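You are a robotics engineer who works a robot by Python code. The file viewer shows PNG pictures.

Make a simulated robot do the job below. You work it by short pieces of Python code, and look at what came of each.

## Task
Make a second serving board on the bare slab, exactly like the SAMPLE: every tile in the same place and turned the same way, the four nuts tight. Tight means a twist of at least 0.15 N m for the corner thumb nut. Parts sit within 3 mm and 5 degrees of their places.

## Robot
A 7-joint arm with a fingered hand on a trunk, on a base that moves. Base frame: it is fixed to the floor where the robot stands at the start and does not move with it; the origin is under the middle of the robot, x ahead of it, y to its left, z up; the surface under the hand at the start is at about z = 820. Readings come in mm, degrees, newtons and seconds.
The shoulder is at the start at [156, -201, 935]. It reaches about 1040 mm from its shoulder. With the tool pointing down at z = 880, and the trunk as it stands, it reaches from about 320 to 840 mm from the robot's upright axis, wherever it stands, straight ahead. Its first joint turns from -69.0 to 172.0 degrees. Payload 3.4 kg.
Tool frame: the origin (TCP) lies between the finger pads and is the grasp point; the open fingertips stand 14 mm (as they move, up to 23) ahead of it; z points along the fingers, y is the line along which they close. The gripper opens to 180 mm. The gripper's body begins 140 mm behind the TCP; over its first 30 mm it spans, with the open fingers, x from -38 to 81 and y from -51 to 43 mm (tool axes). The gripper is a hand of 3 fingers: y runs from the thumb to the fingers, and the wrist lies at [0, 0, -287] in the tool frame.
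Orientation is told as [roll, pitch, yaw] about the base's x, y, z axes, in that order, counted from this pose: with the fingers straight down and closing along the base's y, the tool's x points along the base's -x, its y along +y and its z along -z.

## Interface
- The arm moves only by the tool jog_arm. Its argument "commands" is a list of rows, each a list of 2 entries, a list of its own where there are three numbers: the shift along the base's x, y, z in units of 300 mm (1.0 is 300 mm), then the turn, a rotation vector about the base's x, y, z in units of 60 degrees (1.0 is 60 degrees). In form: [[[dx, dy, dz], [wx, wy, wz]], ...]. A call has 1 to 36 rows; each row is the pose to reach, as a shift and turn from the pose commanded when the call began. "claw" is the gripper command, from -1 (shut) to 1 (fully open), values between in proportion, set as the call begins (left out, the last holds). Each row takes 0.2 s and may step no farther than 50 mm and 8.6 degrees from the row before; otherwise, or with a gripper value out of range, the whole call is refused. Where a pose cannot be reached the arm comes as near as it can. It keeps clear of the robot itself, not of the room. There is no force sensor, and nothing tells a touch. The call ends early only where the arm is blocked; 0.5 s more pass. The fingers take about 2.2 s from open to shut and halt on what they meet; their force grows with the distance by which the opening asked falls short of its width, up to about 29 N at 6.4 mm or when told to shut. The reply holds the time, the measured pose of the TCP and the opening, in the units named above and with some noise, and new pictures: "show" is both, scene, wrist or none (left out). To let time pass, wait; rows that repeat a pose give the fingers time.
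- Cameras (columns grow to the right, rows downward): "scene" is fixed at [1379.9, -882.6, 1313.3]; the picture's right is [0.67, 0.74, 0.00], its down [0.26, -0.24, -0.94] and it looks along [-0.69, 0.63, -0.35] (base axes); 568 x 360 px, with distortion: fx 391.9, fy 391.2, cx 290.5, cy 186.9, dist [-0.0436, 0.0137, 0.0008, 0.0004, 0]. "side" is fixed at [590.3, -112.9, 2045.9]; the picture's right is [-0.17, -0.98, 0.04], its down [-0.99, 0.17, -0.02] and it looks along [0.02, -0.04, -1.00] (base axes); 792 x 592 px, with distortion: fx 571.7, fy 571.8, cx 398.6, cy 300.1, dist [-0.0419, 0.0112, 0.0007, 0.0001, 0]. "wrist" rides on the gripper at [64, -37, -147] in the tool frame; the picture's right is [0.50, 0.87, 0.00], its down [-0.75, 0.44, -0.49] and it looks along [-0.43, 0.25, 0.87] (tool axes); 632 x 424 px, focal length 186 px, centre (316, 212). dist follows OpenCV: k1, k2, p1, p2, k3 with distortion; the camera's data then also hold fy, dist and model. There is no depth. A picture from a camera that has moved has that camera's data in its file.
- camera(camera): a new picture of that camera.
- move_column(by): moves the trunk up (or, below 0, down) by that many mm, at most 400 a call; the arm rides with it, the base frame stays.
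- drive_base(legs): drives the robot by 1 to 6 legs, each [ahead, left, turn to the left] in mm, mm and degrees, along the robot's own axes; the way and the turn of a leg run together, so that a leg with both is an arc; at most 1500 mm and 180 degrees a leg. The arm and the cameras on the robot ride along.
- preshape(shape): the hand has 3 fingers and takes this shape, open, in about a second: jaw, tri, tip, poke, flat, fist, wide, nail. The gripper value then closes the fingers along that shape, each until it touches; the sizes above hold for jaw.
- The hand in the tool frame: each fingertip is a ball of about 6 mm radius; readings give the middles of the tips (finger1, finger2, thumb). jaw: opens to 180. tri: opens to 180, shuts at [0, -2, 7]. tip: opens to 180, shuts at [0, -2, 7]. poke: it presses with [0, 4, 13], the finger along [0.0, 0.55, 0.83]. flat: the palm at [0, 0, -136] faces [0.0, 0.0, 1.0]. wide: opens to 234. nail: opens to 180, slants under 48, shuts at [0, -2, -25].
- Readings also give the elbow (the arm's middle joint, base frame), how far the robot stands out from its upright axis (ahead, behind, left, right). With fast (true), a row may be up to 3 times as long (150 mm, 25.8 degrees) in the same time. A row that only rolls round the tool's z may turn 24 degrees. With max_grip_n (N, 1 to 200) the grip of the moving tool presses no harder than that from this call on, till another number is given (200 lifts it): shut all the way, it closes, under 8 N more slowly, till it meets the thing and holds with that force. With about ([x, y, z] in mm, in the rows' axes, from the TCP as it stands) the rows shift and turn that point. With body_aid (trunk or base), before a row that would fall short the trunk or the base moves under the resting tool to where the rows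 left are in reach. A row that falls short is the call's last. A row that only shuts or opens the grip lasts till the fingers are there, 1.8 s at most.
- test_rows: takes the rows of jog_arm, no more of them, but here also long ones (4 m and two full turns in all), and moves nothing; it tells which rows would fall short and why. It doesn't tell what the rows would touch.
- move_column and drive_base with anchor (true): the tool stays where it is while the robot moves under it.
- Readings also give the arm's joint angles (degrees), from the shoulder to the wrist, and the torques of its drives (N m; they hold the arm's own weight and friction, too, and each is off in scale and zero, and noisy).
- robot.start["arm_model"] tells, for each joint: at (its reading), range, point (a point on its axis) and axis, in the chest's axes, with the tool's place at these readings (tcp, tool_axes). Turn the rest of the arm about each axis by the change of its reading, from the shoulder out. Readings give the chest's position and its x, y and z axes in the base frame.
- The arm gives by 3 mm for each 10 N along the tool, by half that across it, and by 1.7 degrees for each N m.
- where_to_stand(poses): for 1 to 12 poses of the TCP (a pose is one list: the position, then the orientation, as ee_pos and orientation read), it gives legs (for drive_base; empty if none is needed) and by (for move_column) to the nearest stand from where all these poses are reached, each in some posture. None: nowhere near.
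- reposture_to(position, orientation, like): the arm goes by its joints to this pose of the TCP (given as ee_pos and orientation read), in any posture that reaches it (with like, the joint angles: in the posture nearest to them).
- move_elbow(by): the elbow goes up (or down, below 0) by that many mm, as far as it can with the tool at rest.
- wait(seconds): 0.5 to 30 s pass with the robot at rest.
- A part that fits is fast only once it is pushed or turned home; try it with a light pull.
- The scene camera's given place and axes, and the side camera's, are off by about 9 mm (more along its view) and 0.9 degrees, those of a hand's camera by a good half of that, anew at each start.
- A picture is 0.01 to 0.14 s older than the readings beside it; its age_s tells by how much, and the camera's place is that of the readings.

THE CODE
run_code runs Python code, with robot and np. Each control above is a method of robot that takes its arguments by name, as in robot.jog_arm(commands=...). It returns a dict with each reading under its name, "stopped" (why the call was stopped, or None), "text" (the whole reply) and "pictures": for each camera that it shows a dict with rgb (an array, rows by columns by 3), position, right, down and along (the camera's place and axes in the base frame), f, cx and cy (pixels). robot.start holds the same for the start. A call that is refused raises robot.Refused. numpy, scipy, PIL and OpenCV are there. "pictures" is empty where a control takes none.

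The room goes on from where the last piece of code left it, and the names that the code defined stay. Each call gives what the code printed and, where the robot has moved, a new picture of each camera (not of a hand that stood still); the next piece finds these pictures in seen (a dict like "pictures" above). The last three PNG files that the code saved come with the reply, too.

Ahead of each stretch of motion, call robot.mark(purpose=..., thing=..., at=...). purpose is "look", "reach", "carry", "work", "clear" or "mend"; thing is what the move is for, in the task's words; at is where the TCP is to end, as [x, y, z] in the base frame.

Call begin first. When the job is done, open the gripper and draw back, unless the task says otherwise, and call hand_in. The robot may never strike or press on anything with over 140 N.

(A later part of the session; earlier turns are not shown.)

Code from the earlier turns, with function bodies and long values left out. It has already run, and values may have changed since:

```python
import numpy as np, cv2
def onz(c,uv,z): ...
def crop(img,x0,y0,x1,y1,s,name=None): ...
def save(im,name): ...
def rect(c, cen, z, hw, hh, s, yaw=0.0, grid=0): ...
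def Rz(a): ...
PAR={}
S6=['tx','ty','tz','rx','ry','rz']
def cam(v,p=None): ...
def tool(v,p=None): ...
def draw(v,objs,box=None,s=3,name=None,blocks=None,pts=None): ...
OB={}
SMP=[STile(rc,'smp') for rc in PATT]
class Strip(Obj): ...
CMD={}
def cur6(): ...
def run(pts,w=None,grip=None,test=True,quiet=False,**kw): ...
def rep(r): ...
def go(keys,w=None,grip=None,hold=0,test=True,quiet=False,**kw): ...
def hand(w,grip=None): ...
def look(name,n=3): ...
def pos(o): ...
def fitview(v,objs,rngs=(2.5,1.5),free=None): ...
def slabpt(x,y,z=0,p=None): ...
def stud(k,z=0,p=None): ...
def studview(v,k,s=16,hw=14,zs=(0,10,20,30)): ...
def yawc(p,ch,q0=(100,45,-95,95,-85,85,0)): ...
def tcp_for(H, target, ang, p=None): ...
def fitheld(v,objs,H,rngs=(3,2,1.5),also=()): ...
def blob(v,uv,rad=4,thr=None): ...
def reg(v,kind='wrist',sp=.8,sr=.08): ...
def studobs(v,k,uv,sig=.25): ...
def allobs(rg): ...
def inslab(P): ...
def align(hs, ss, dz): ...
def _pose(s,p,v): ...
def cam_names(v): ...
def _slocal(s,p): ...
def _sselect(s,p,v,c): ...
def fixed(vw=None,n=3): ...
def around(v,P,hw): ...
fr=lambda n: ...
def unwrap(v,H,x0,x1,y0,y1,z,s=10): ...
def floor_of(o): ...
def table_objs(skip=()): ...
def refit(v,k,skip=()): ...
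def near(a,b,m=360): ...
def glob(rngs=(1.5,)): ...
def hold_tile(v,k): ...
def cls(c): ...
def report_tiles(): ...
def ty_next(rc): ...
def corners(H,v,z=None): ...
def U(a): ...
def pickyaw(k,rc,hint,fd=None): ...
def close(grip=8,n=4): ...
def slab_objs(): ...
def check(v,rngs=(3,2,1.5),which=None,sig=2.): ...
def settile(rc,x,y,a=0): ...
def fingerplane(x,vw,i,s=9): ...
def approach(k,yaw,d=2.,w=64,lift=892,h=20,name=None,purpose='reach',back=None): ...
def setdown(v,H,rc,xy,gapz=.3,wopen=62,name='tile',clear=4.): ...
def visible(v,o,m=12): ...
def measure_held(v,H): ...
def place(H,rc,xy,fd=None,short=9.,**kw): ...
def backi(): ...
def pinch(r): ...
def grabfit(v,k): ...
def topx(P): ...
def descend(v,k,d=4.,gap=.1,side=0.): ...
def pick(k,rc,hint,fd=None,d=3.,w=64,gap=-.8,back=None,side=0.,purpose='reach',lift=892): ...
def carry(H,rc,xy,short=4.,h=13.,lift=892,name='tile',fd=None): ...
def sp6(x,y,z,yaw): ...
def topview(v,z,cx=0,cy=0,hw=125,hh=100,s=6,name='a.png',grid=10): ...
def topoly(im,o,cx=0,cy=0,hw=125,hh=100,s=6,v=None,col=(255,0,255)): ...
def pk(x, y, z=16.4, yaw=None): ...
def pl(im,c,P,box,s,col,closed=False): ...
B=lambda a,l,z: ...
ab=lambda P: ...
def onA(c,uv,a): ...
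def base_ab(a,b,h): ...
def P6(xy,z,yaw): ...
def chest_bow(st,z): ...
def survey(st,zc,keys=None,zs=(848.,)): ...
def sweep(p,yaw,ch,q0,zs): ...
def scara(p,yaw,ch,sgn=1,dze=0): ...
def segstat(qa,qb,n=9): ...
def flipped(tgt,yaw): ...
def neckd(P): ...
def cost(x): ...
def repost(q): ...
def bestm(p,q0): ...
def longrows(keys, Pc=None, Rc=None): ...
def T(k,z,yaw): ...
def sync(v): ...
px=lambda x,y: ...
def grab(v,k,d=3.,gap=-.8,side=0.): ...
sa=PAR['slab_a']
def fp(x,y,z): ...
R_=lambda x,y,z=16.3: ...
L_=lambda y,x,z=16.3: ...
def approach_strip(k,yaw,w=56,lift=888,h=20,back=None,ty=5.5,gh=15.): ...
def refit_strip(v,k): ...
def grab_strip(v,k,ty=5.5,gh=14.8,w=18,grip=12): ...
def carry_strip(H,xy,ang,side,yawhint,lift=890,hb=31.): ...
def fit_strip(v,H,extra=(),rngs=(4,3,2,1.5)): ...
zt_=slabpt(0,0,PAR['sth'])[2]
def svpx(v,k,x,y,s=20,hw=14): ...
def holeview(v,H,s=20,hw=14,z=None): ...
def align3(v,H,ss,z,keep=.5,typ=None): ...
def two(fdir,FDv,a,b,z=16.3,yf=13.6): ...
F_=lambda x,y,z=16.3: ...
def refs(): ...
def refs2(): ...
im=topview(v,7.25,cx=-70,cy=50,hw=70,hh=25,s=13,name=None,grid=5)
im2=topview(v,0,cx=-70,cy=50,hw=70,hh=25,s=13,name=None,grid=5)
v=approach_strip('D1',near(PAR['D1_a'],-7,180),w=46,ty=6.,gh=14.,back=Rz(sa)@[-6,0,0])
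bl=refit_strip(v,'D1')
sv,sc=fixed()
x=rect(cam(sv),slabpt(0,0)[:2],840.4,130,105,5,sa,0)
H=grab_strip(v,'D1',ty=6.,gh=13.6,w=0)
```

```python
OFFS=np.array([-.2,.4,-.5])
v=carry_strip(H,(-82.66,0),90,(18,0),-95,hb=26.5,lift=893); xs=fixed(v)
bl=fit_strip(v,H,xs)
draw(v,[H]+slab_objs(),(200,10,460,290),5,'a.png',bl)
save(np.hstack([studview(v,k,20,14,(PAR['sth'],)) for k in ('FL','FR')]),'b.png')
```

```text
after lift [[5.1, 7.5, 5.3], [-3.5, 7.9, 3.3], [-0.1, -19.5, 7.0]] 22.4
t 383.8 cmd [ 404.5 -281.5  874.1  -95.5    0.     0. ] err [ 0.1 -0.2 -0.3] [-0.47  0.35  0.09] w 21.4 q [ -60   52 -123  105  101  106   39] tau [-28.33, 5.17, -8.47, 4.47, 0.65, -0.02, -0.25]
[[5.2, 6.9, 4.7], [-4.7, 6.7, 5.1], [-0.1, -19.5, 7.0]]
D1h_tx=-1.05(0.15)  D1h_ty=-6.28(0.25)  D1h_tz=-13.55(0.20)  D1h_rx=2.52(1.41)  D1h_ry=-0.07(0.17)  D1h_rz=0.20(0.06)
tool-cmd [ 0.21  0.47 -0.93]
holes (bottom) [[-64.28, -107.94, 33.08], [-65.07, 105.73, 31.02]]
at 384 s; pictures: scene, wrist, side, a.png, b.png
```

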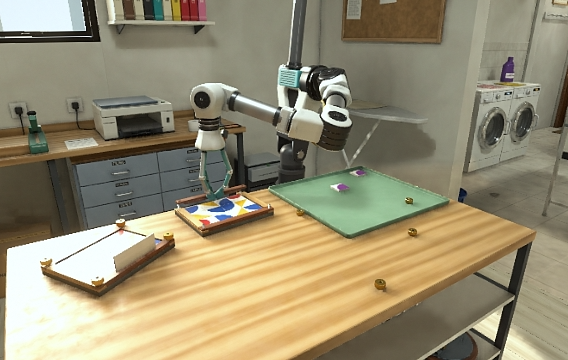

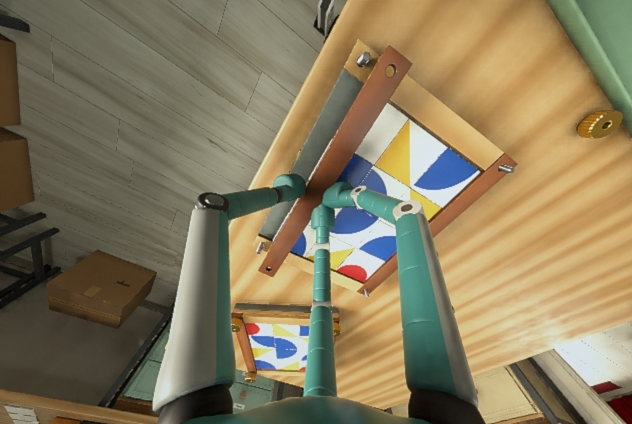

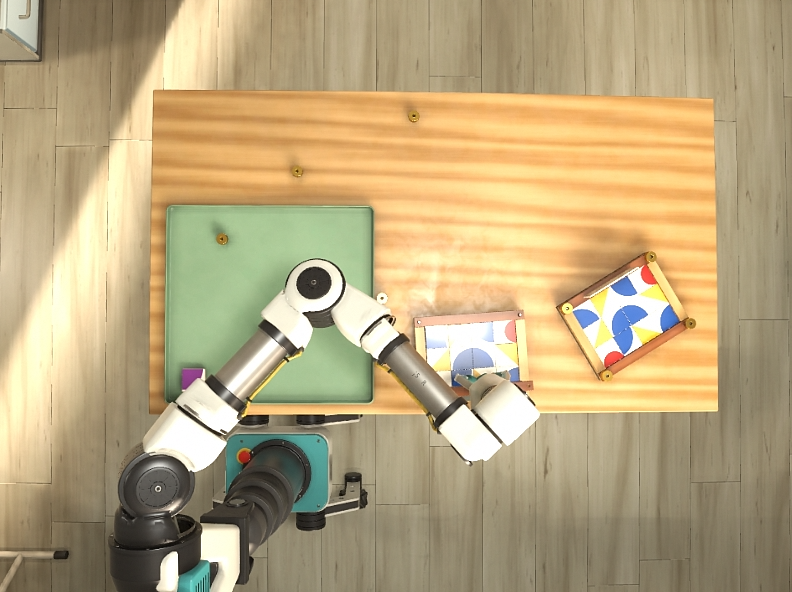

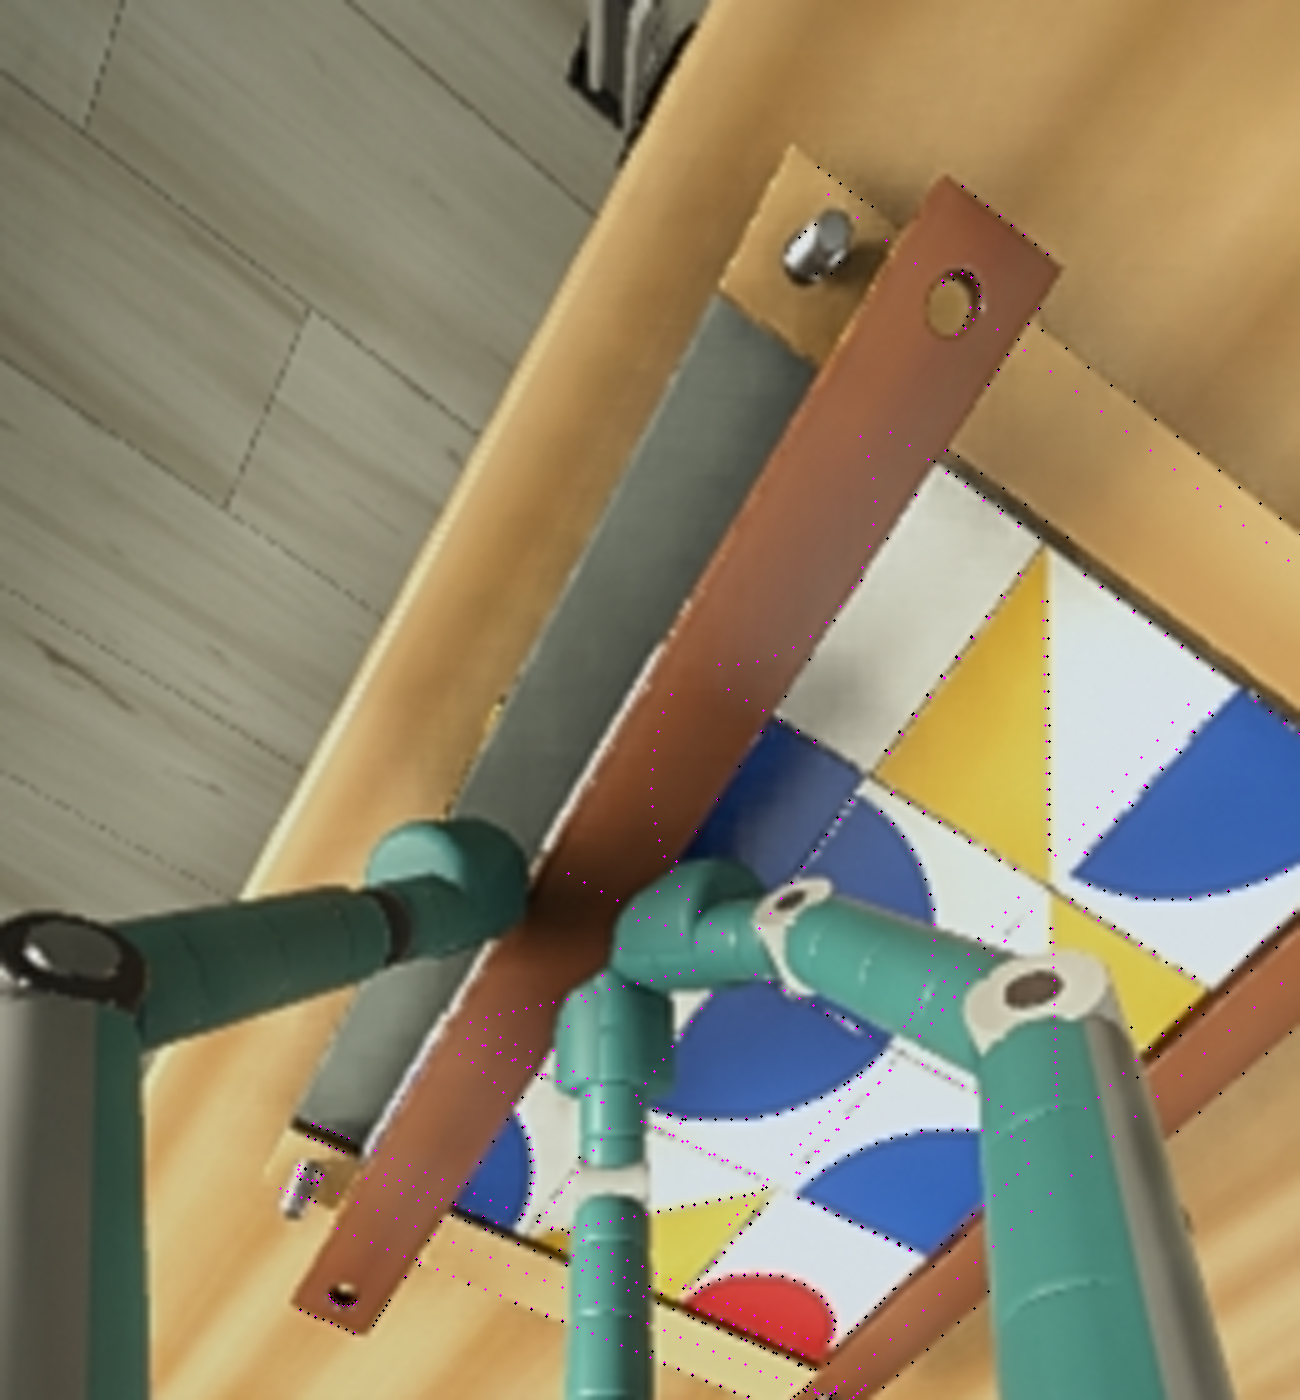

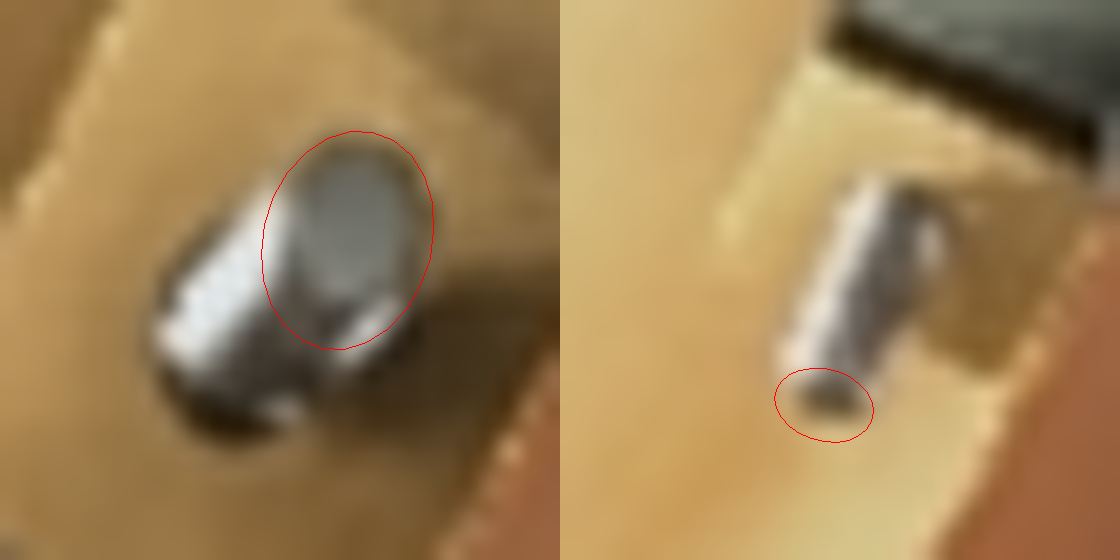

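```python
c=cam(v); print(inslab(onz(c,svpx(v,'FL',353,226),zt_)),inslab(onz(c,svpx(v,'FR',269,393),zt_-.8)))
SS=[[-82.7,107.3],[-82.7,-106.4]]
k=align3(v,H,SS,25.7,keep=.6); k0=k.copy(); k0[2]+=4
r=go([k0,k],v0=4,acc=3,v1=2,blend=6)
v=look('D1h',4); xs=fixed(v); bl=fit_strip(v,H,xs,(2.5,2,1.5)); print(v['r']['fingertips'])
save(holeview(v,H),'b.png')
```

```text
[-82.73253446 107.27078257  22.90699059] [ -82.66426151 -106.57410521   22.10699059]
shift [-17.87   1.5   -6.54] turn [ 0.55 -0.05 -0.21]
t 385.0 cmd [ 3.868e+02 -2.783e+02  8.676e+02 -9.570e+01  5.000e-01 -1.000e-01] err [-0.1  0.3  0.6] [-0.21  0.42  0.2 ] w 21.4 q [ -60   50 -123  105  101  107   37] tau [-29.06, 4.77, -8.03, 4.53, 0.84, -0.03, -0.28]
D1h_tx=-1.01(0.15)  D1h_ty=-6.10(0.25)  D1h_tz=-13.61(0.21)  D1h_rx=3.11(1.44)  D1h_ry=-0.04(0.17)  D1h_rz=0.25(0.06)
tool-cmd [ 0.37  0.36 -0.53]
holes (bottom) [[-81.69, -106.47, 25.3], [-82.85, 107.21, 26.48]]
[[5.2, 6.9, 4.7], [-4.7, 6.7, 5.1], [-0.1, -19.5, 7.0]]
at 385 s; pictures: scene, wrist, side, b.png
```

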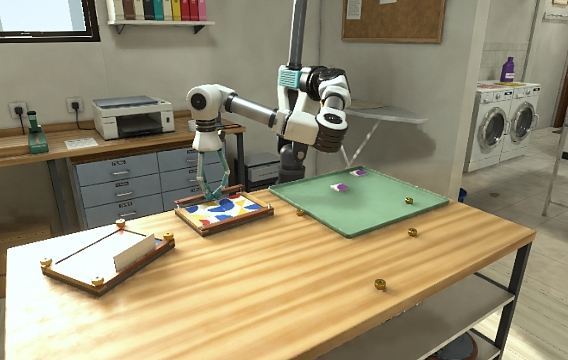

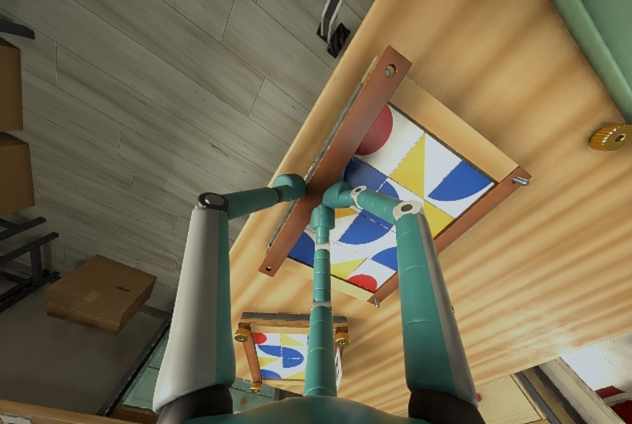

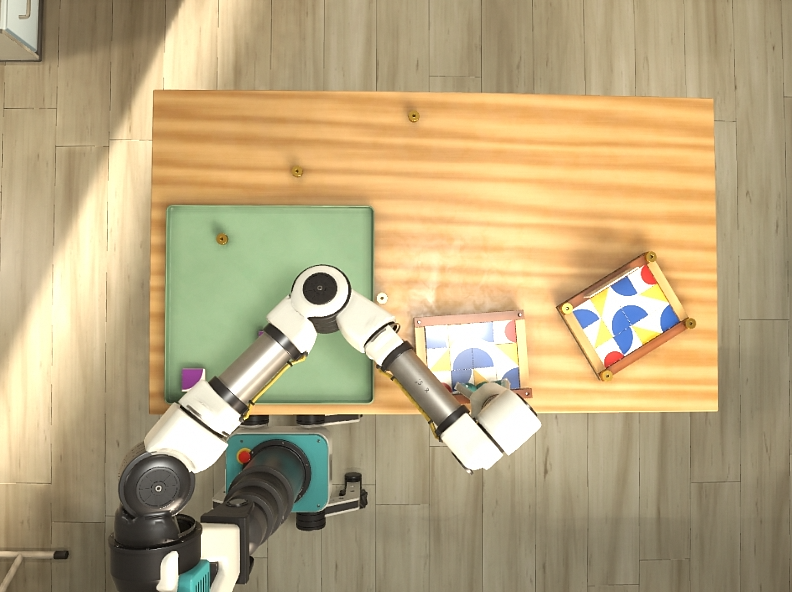

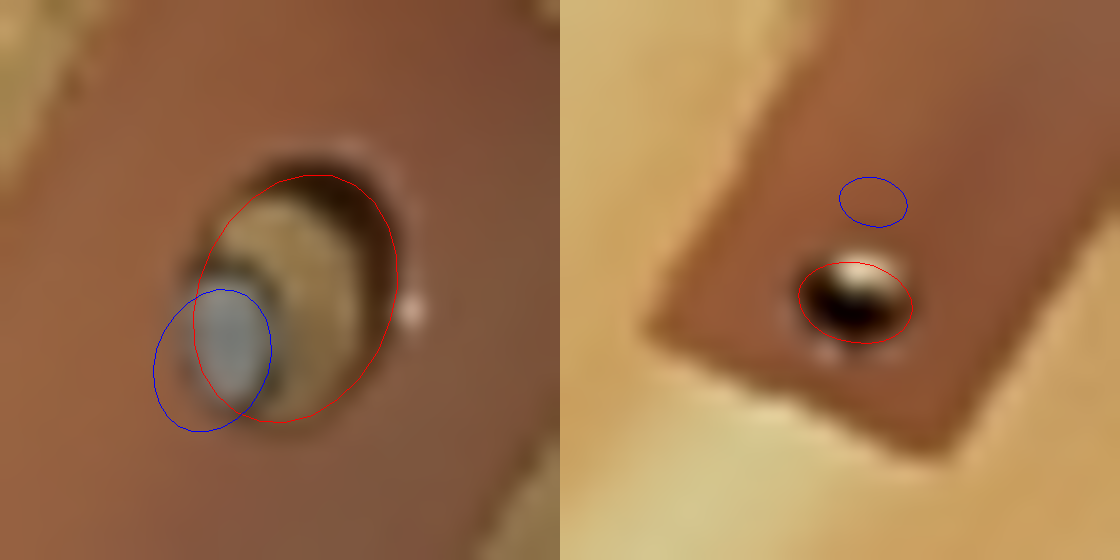

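```python
p=CMD['p']+Rz(sa)@[-.15,-.1,0]; yw=CMD['yaw']-.27; tl=CMD['tilt'].copy()
r=run([np.r_[p[0],p[1],p[2]-dz,yw,tl] for dz in (0.3,1.8,3.3,4.8,6.5,8.5,10.5)]); print(r['fingertips'])
v=look('D1h',3); bl,sd=fitview(v,refs2(),(2,1.5)); print('tool-cmd',(tool(v)[0]-CMD['p']).round(2),'height',inslab(tool(v)[0]).round(2))
print('holes by the old grip',inslab(H.holes(PAR,v,PAR['h']/2)).round(2).tolist())
save(holeview(v,H),'b.png')
```

```text
t 386.8 cmd [ 3.867e+02 -2.784e+02  8.571e+02 -9.600e+01  5.000e-01 -1.000e-01] err [-1.5  0.6 -0.6] [-0.1   0.51 -0.02] w 21.3 q [ -59   50 -122  105  102  106   38] tau [-28.94, 4.05, -8.13, 4.13, 0.81, -0.03, -0.21]
[[5.2, 6.9, 4.7], [-3.9, 8.0, 5.2], [-0.1, -19.5, 7.0]]
tool-cmd [-0.44  0.58 -1.05] height [-76.78  -0.65  22.89]
holes by the old grip [[-83.54, -106.37, 14.19], [-82.94, 107.3, 15.54]]
at 387 s; pictures: scene, wrist, side, b.png
```

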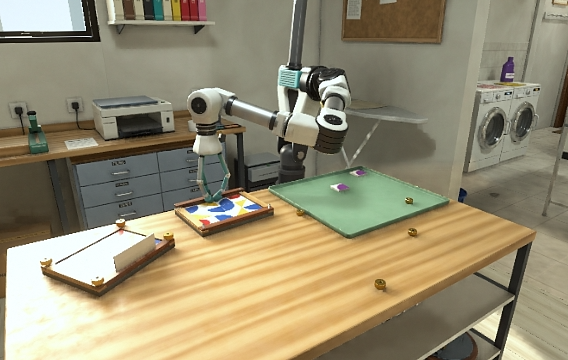

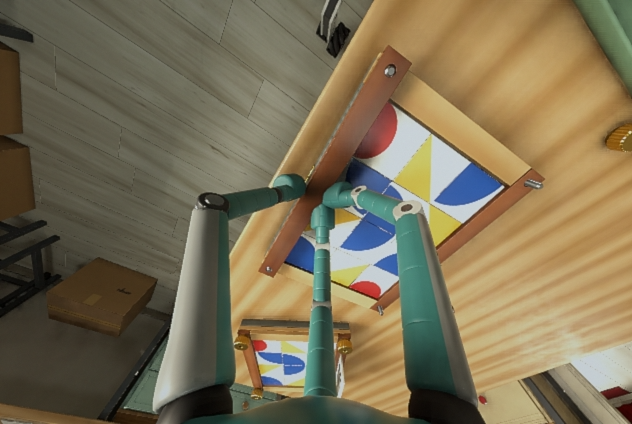

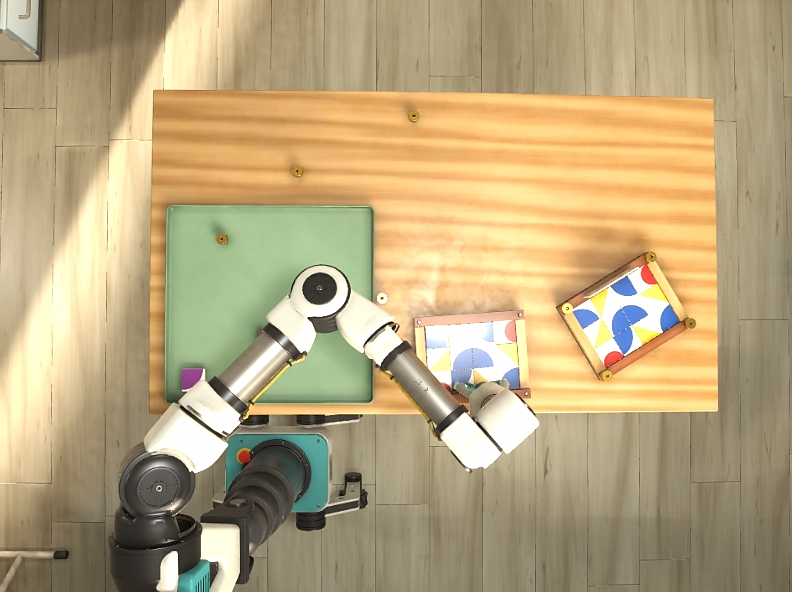

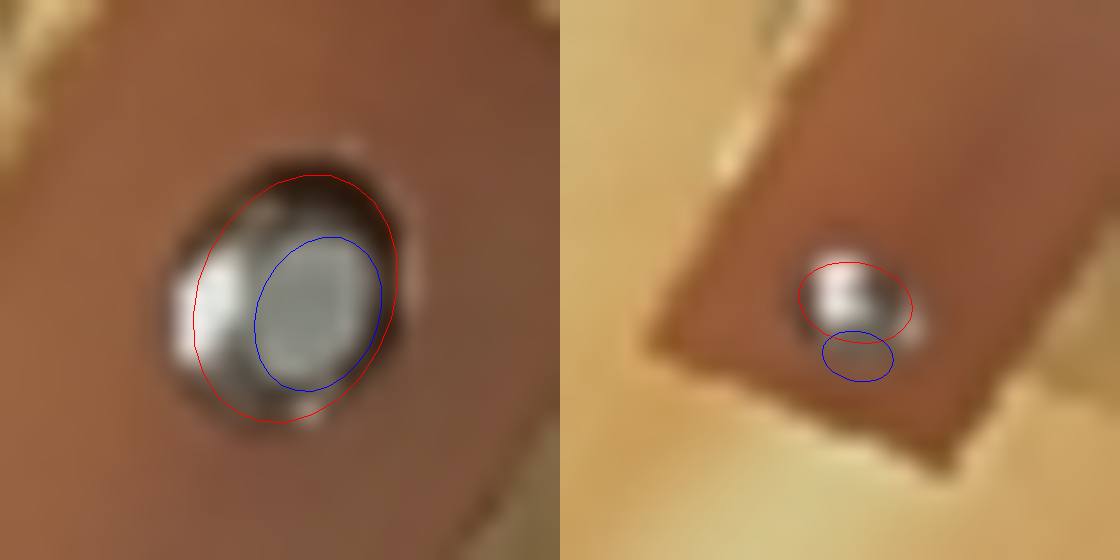

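```python
p=CMD['p']+Rz(sa)@[0,-.4,-.4]
robot.mark(purpose='clear',thing='dark strip',at=[float(p[0]),float(p[1]),885.])
r=run([np.r_[p,yw,tl]]*3,w=42); print(r['fingertips'])
v=look('D1rel',3); P=slabpt(-82.7,0.2)
keep=Strip('Df_',P[0],P[1],sa+90,['zt','sh'],sig=.3)
bl,sd=fitview(v,refs(),(2,1.5)); hh=inslab(tool(v)[0]); print('height',hh.round(2))
Hx=Strip('D1x',PAR['D1h_tx'],PAR['D1h_ty'],PAR['D1h_rz'],-hh[2],held=True,sig=2); PAR['D1x_ry']=-.3
xs=fixed(v); bl=fit_strip(v,Hx,xs,(3,2,1.5)); OB['Df']=keep
draw(v,[OB['Df']],(230,20,430,290),5,'a.png')
a=crop(xs[1]['rgb'],165,175,275,235,13).copy(); a2=draw(xs[1],[OB['Df']],(165,175,275,235),13,pts=[stud('FL',22.9),stud('FR',22.9)]); save(np.vstack([a,a2]),'b.png')
```

```text
t 388.4 cmd [ 3.866e+02 -2.788e+02  8.567e+02 -9.600e+01  5.000e-01 -1.000e-01] err [-1.4  0.7 -0.5] [-0.1   0.51 -0.02] w 42.3 q [ -59   50 -122  105  102  106   38] tau [-28.75, 4.32, -8.33, 4.06, 0.72, 0.04, -0.22]
[[23.1, 14.0, 7.2], [-24.2, 12.5, 6.8], [0.3, -26.8, 7.1]]
height [-76.83  -1.04  22.56]
D1x_tx=-2.19(0.20)  D1x_ty=-4.82(0.31)  D1x_tz=-21.98(0.29)  D1x_rx=1.43(1.94)  D1x_ry=-1.12(0.23)  D1x_rz=0.39(0.08)
tool-cmd [-0.5  0.8 -0.8]
holes (bottom) [[-82.03, -105.22, 7.71], [-81.86, 108.44, 5.0]]
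at 388 s; pictures: scene, wrist, side, a.png, b.png
```

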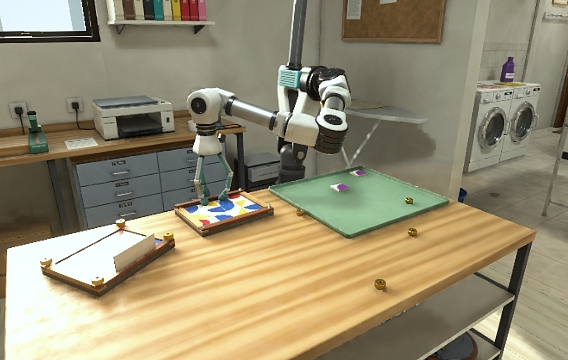

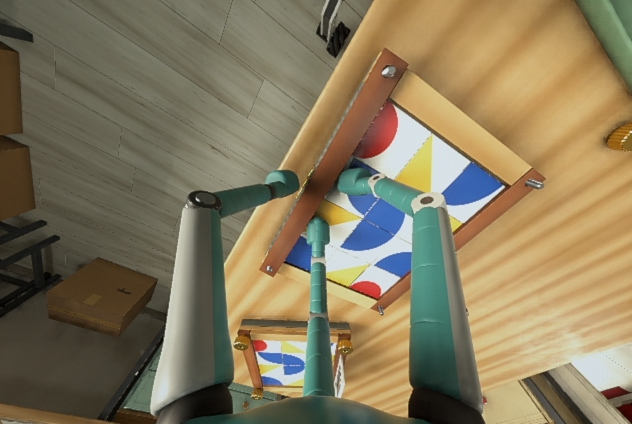

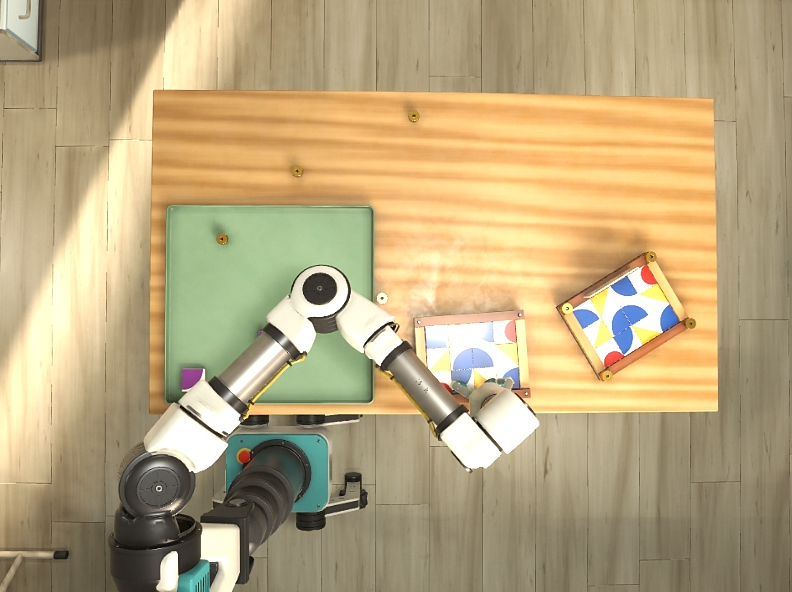

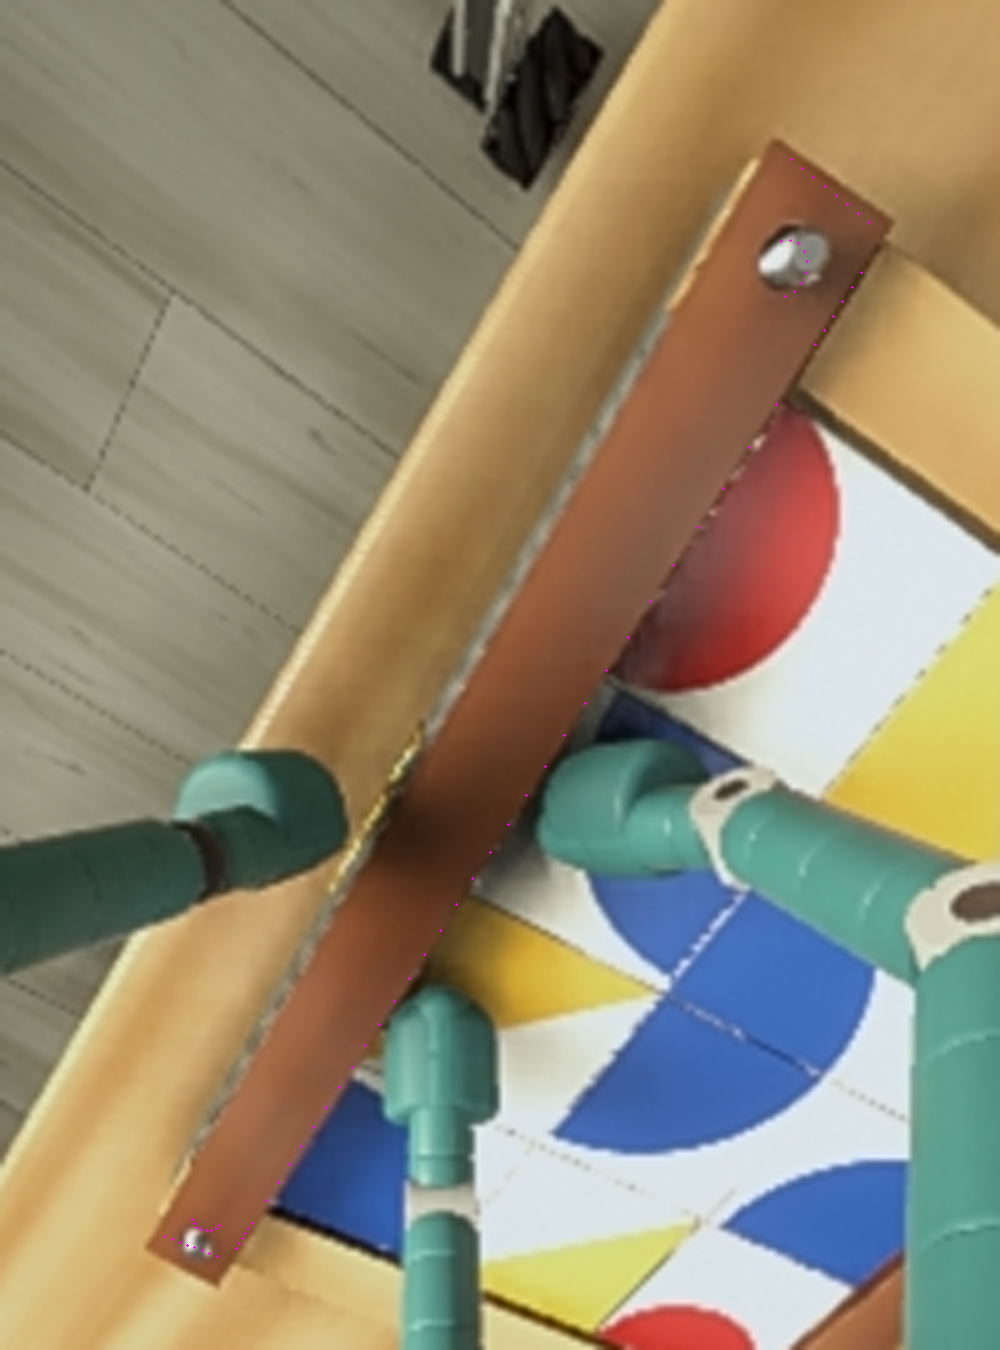

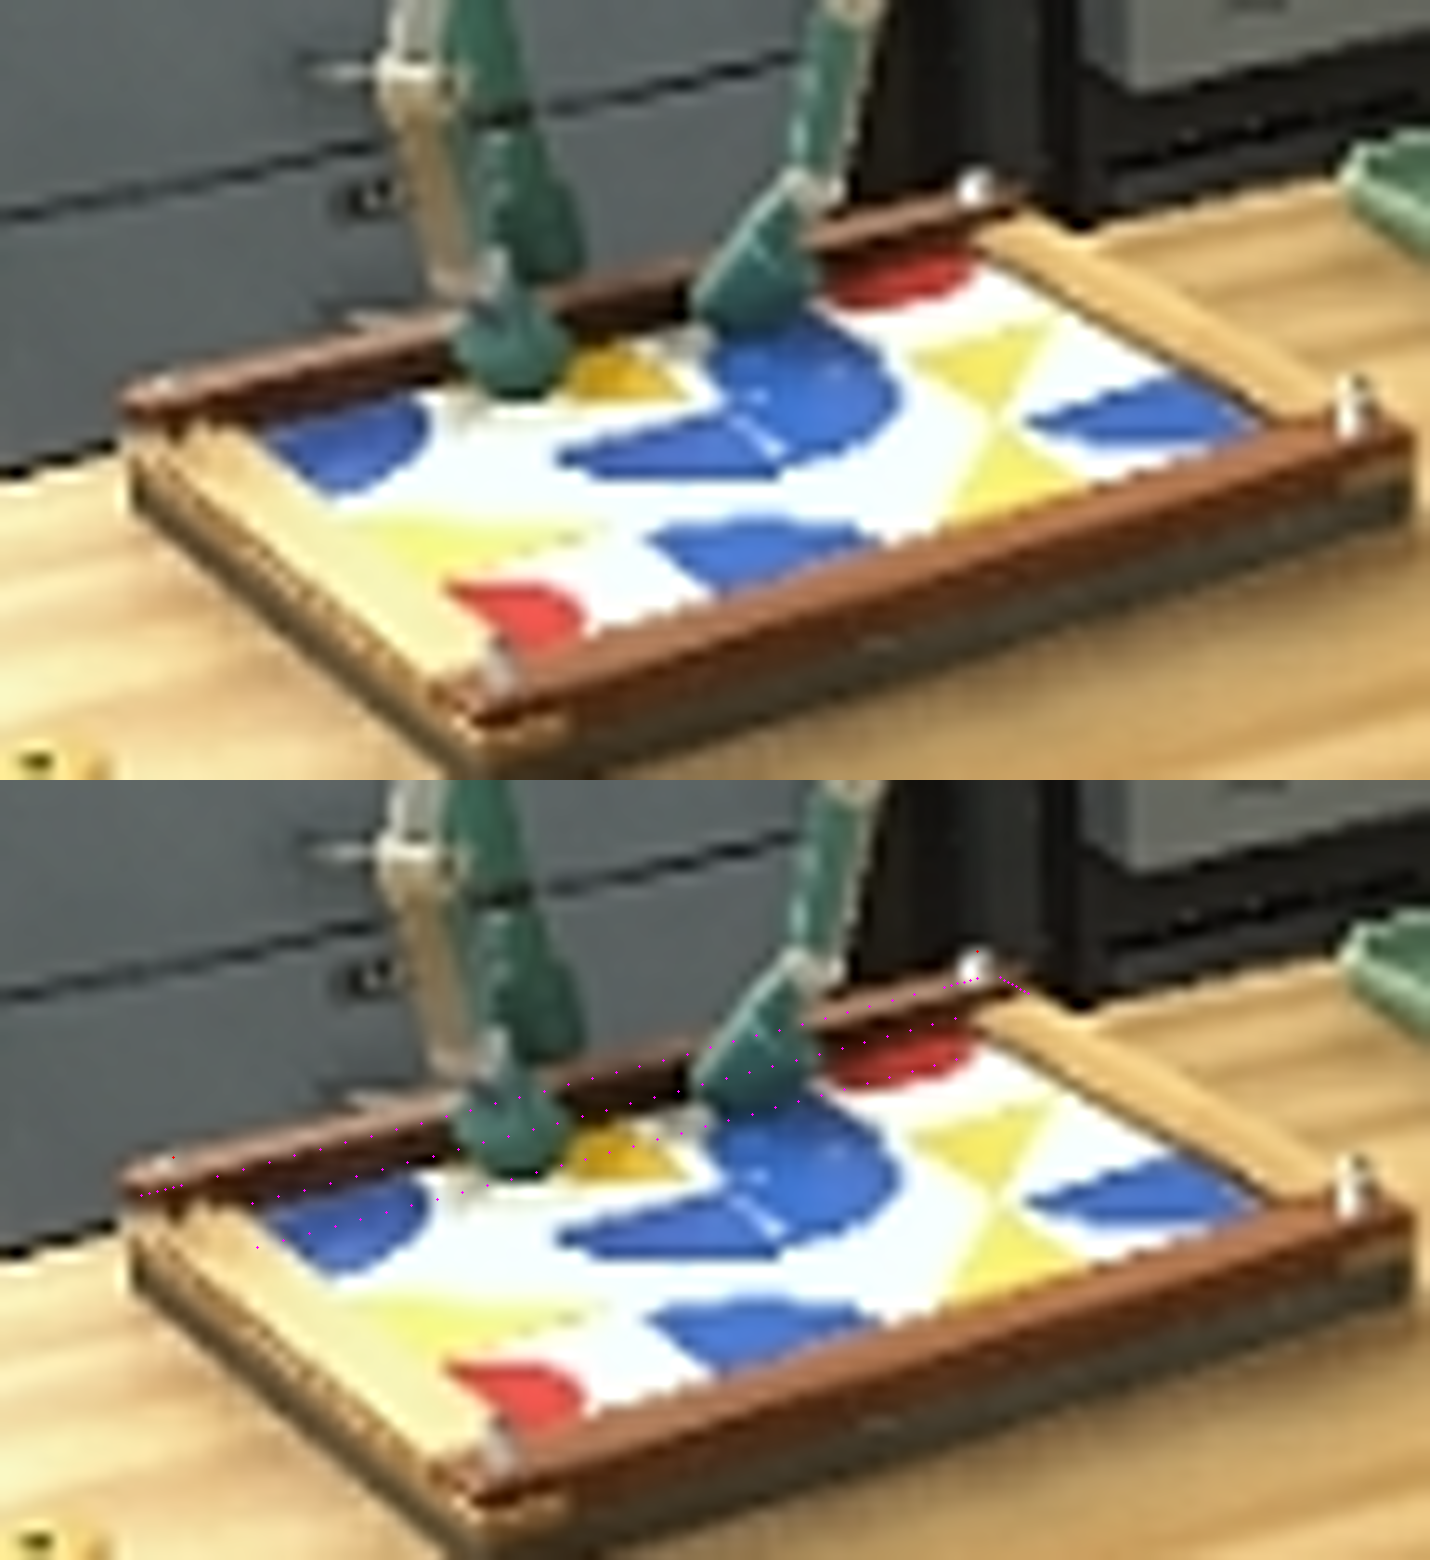

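```python
keep=OB.pop('Df')
for s_,val in zip(S6,[-1.0,-6.1,-15.8,0,-.8,.25]): PAR['D1x_'+s_]=val
bl=fit_strip(v,Hx,xs,(2.5,2,1.5))
print('corners of bottom',[inslab(Hx.pose(PAR,v)[0]+Hx.pose(PAR,v)[1]@np.array([a,b,0])).round(2).tolist() for a in(96,-96) for b in(9.9,-9.9)])
save(np.hstack([draw(v,[Hx],(360,35,430,125),11),np.pad(draw(v,[Hx],(250,225,320,290),11),((0,275),(0,0),(0,0)))]),'a.png')
save(holeview(v,Hx),'b.png')
a=crop(xs[1]['rgb'],168,182,258,222,18).copy(); a2=draw(xs[1],[Hx],(168,182,258,222),18,pts=[stud('FL',22.9),stud('FR',22.9)]); save(np.vstack([a,a2]),'c.png')
```

```text
D1x_tx=-0.55(0.16)  D1x_ty=-4.86(0.28)  D1x_tz=-16.69(0.21)  D1x_rx=9.14(1.47)  D1x_ry=-0.95(0.18)  D1x_rz=0.61(0.05)
tool-cmd [-0.45  0.82 -0.83]
holes (bottom) [[-82.45, -106.88, 12.59], [-82.83, 106.78, 10.5]]
corners of bottom [[-71.85, -96.07, 8.5], [-91.42, -96.13, 5.53], [-72.2, 95.92, 6.63], [-91.77, 95.86, 3.65]]
at 388 s; pictures: a.png, b.png, c.png
```

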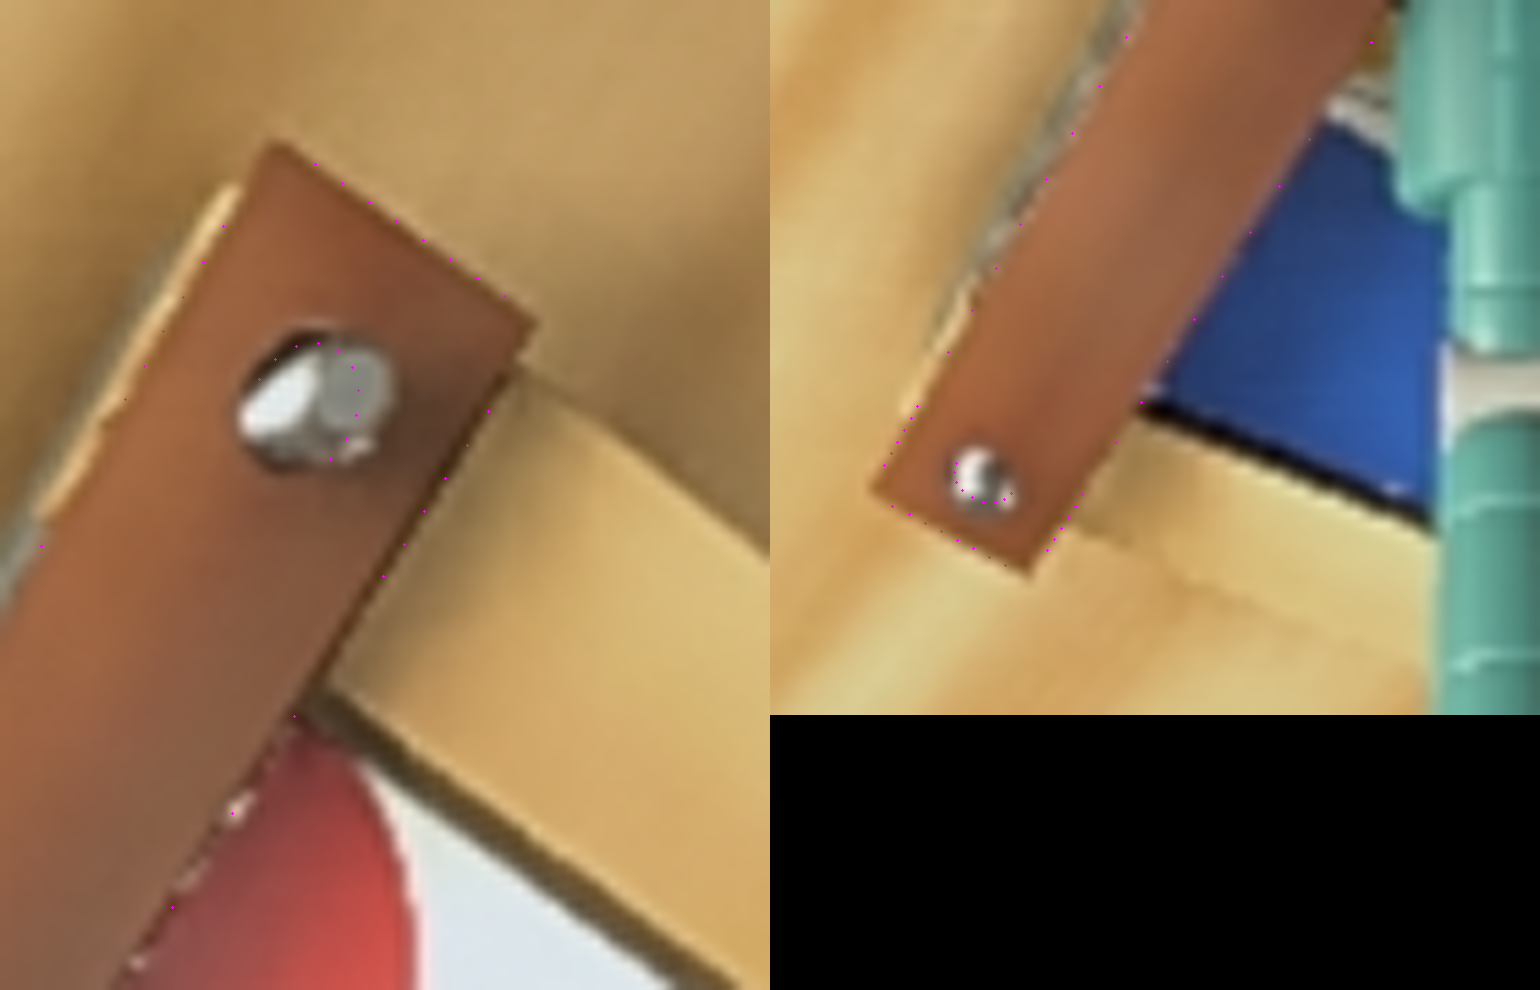

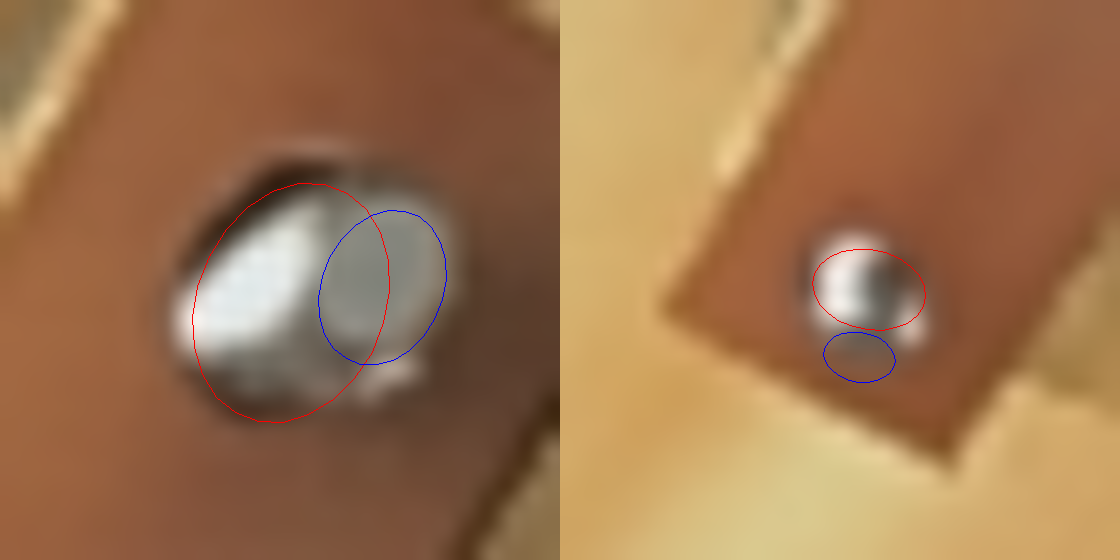

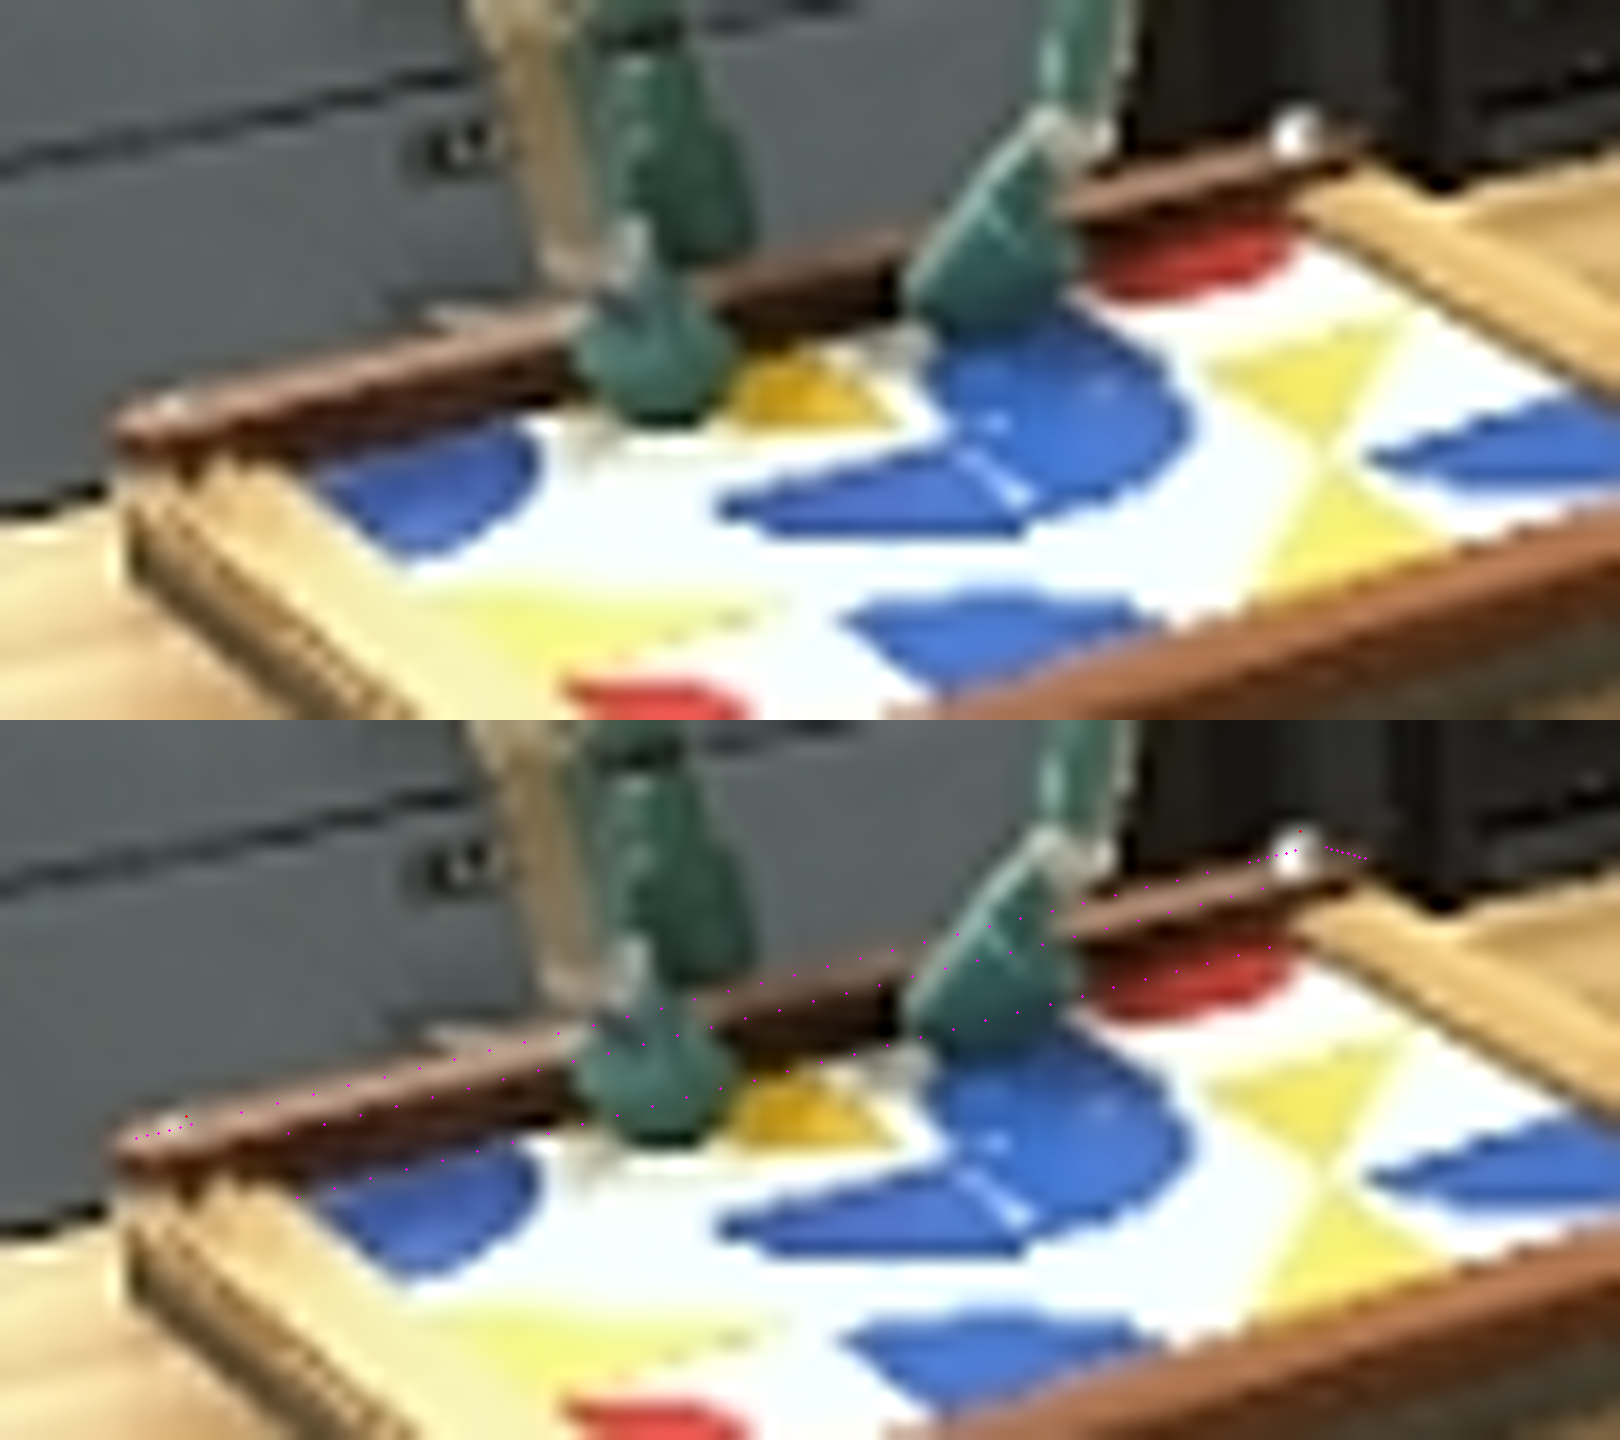

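```python
robot.mark(purpose='mend',thing='dark strip',at=[float(x) for x in CMD['p']-[0,0,3]])
s=cur6(); lo=s.copy(); lo[:3]+=Rz(sa)@[.3,0,-1.0]
r=run([lo]*4,0,10,test=False); print(r['fingertips'])
v=look('D1re',3); xs=fixed(v); H=Hx; PAR['D1x_tz']+=1.; bl=fit_strip(v,H,xs,(2.5,2,1.5))
def botc(H,v):
    o,R=H.pose(PAR,v); print('bottom corners',[inslab(o+R@np.array([a,b,0])).round(2).tolist() for a in(96,-96) for b in(9.9,-9.9)],'lean to rear %.1f'%np.degrees((R[:,2]@Rz(sa))[0]))
botc(H,v)
draw(v,[H],(230,20,430,290),5,'a.png');
```

```text
t 389.8 cmd [ 3.869e+02 -2.788e+02  8.557e+02 -9.600e+01  5.000e-01 -1.000e-01] err [-0.6 -0.3  0.4] [-0.21  0.42 -0.03] w 26.4 q [ -59   50 -122  105  102  106   38] tau [-26.24, 4.68, -7.17, 4.39, 0.17, 0.03, -0.22]
[[17.2, 8.3, 6.6], [-13.8, 8.4, 7.1], [-0.2, -21.8, 8.4]]
D1x_tx=-1.50(0.17)  D1x_ty=-4.96(0.30)  D1x_tz=-17.14(0.22)  D1x_rx=10.09(1.60)  D1x_ry=-1.63(0.19)  D1x_rz=0.60(0.05)
tool-cmd [-0.32 -0.06  0.11]
holes (bottom) [[-82.21, -106.74, 13.55], [-82.41, 106.88, 8.49]]
bottom corners [[-71.54, -95.98, 9.49], [-91.06, -96.08, 6.19], [-71.71, 95.96, 4.94], [-91.23, 95.87, 1.64]] lean to rear -9.6
at 390 s; pictures: scene, wrist, side, a.png
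```

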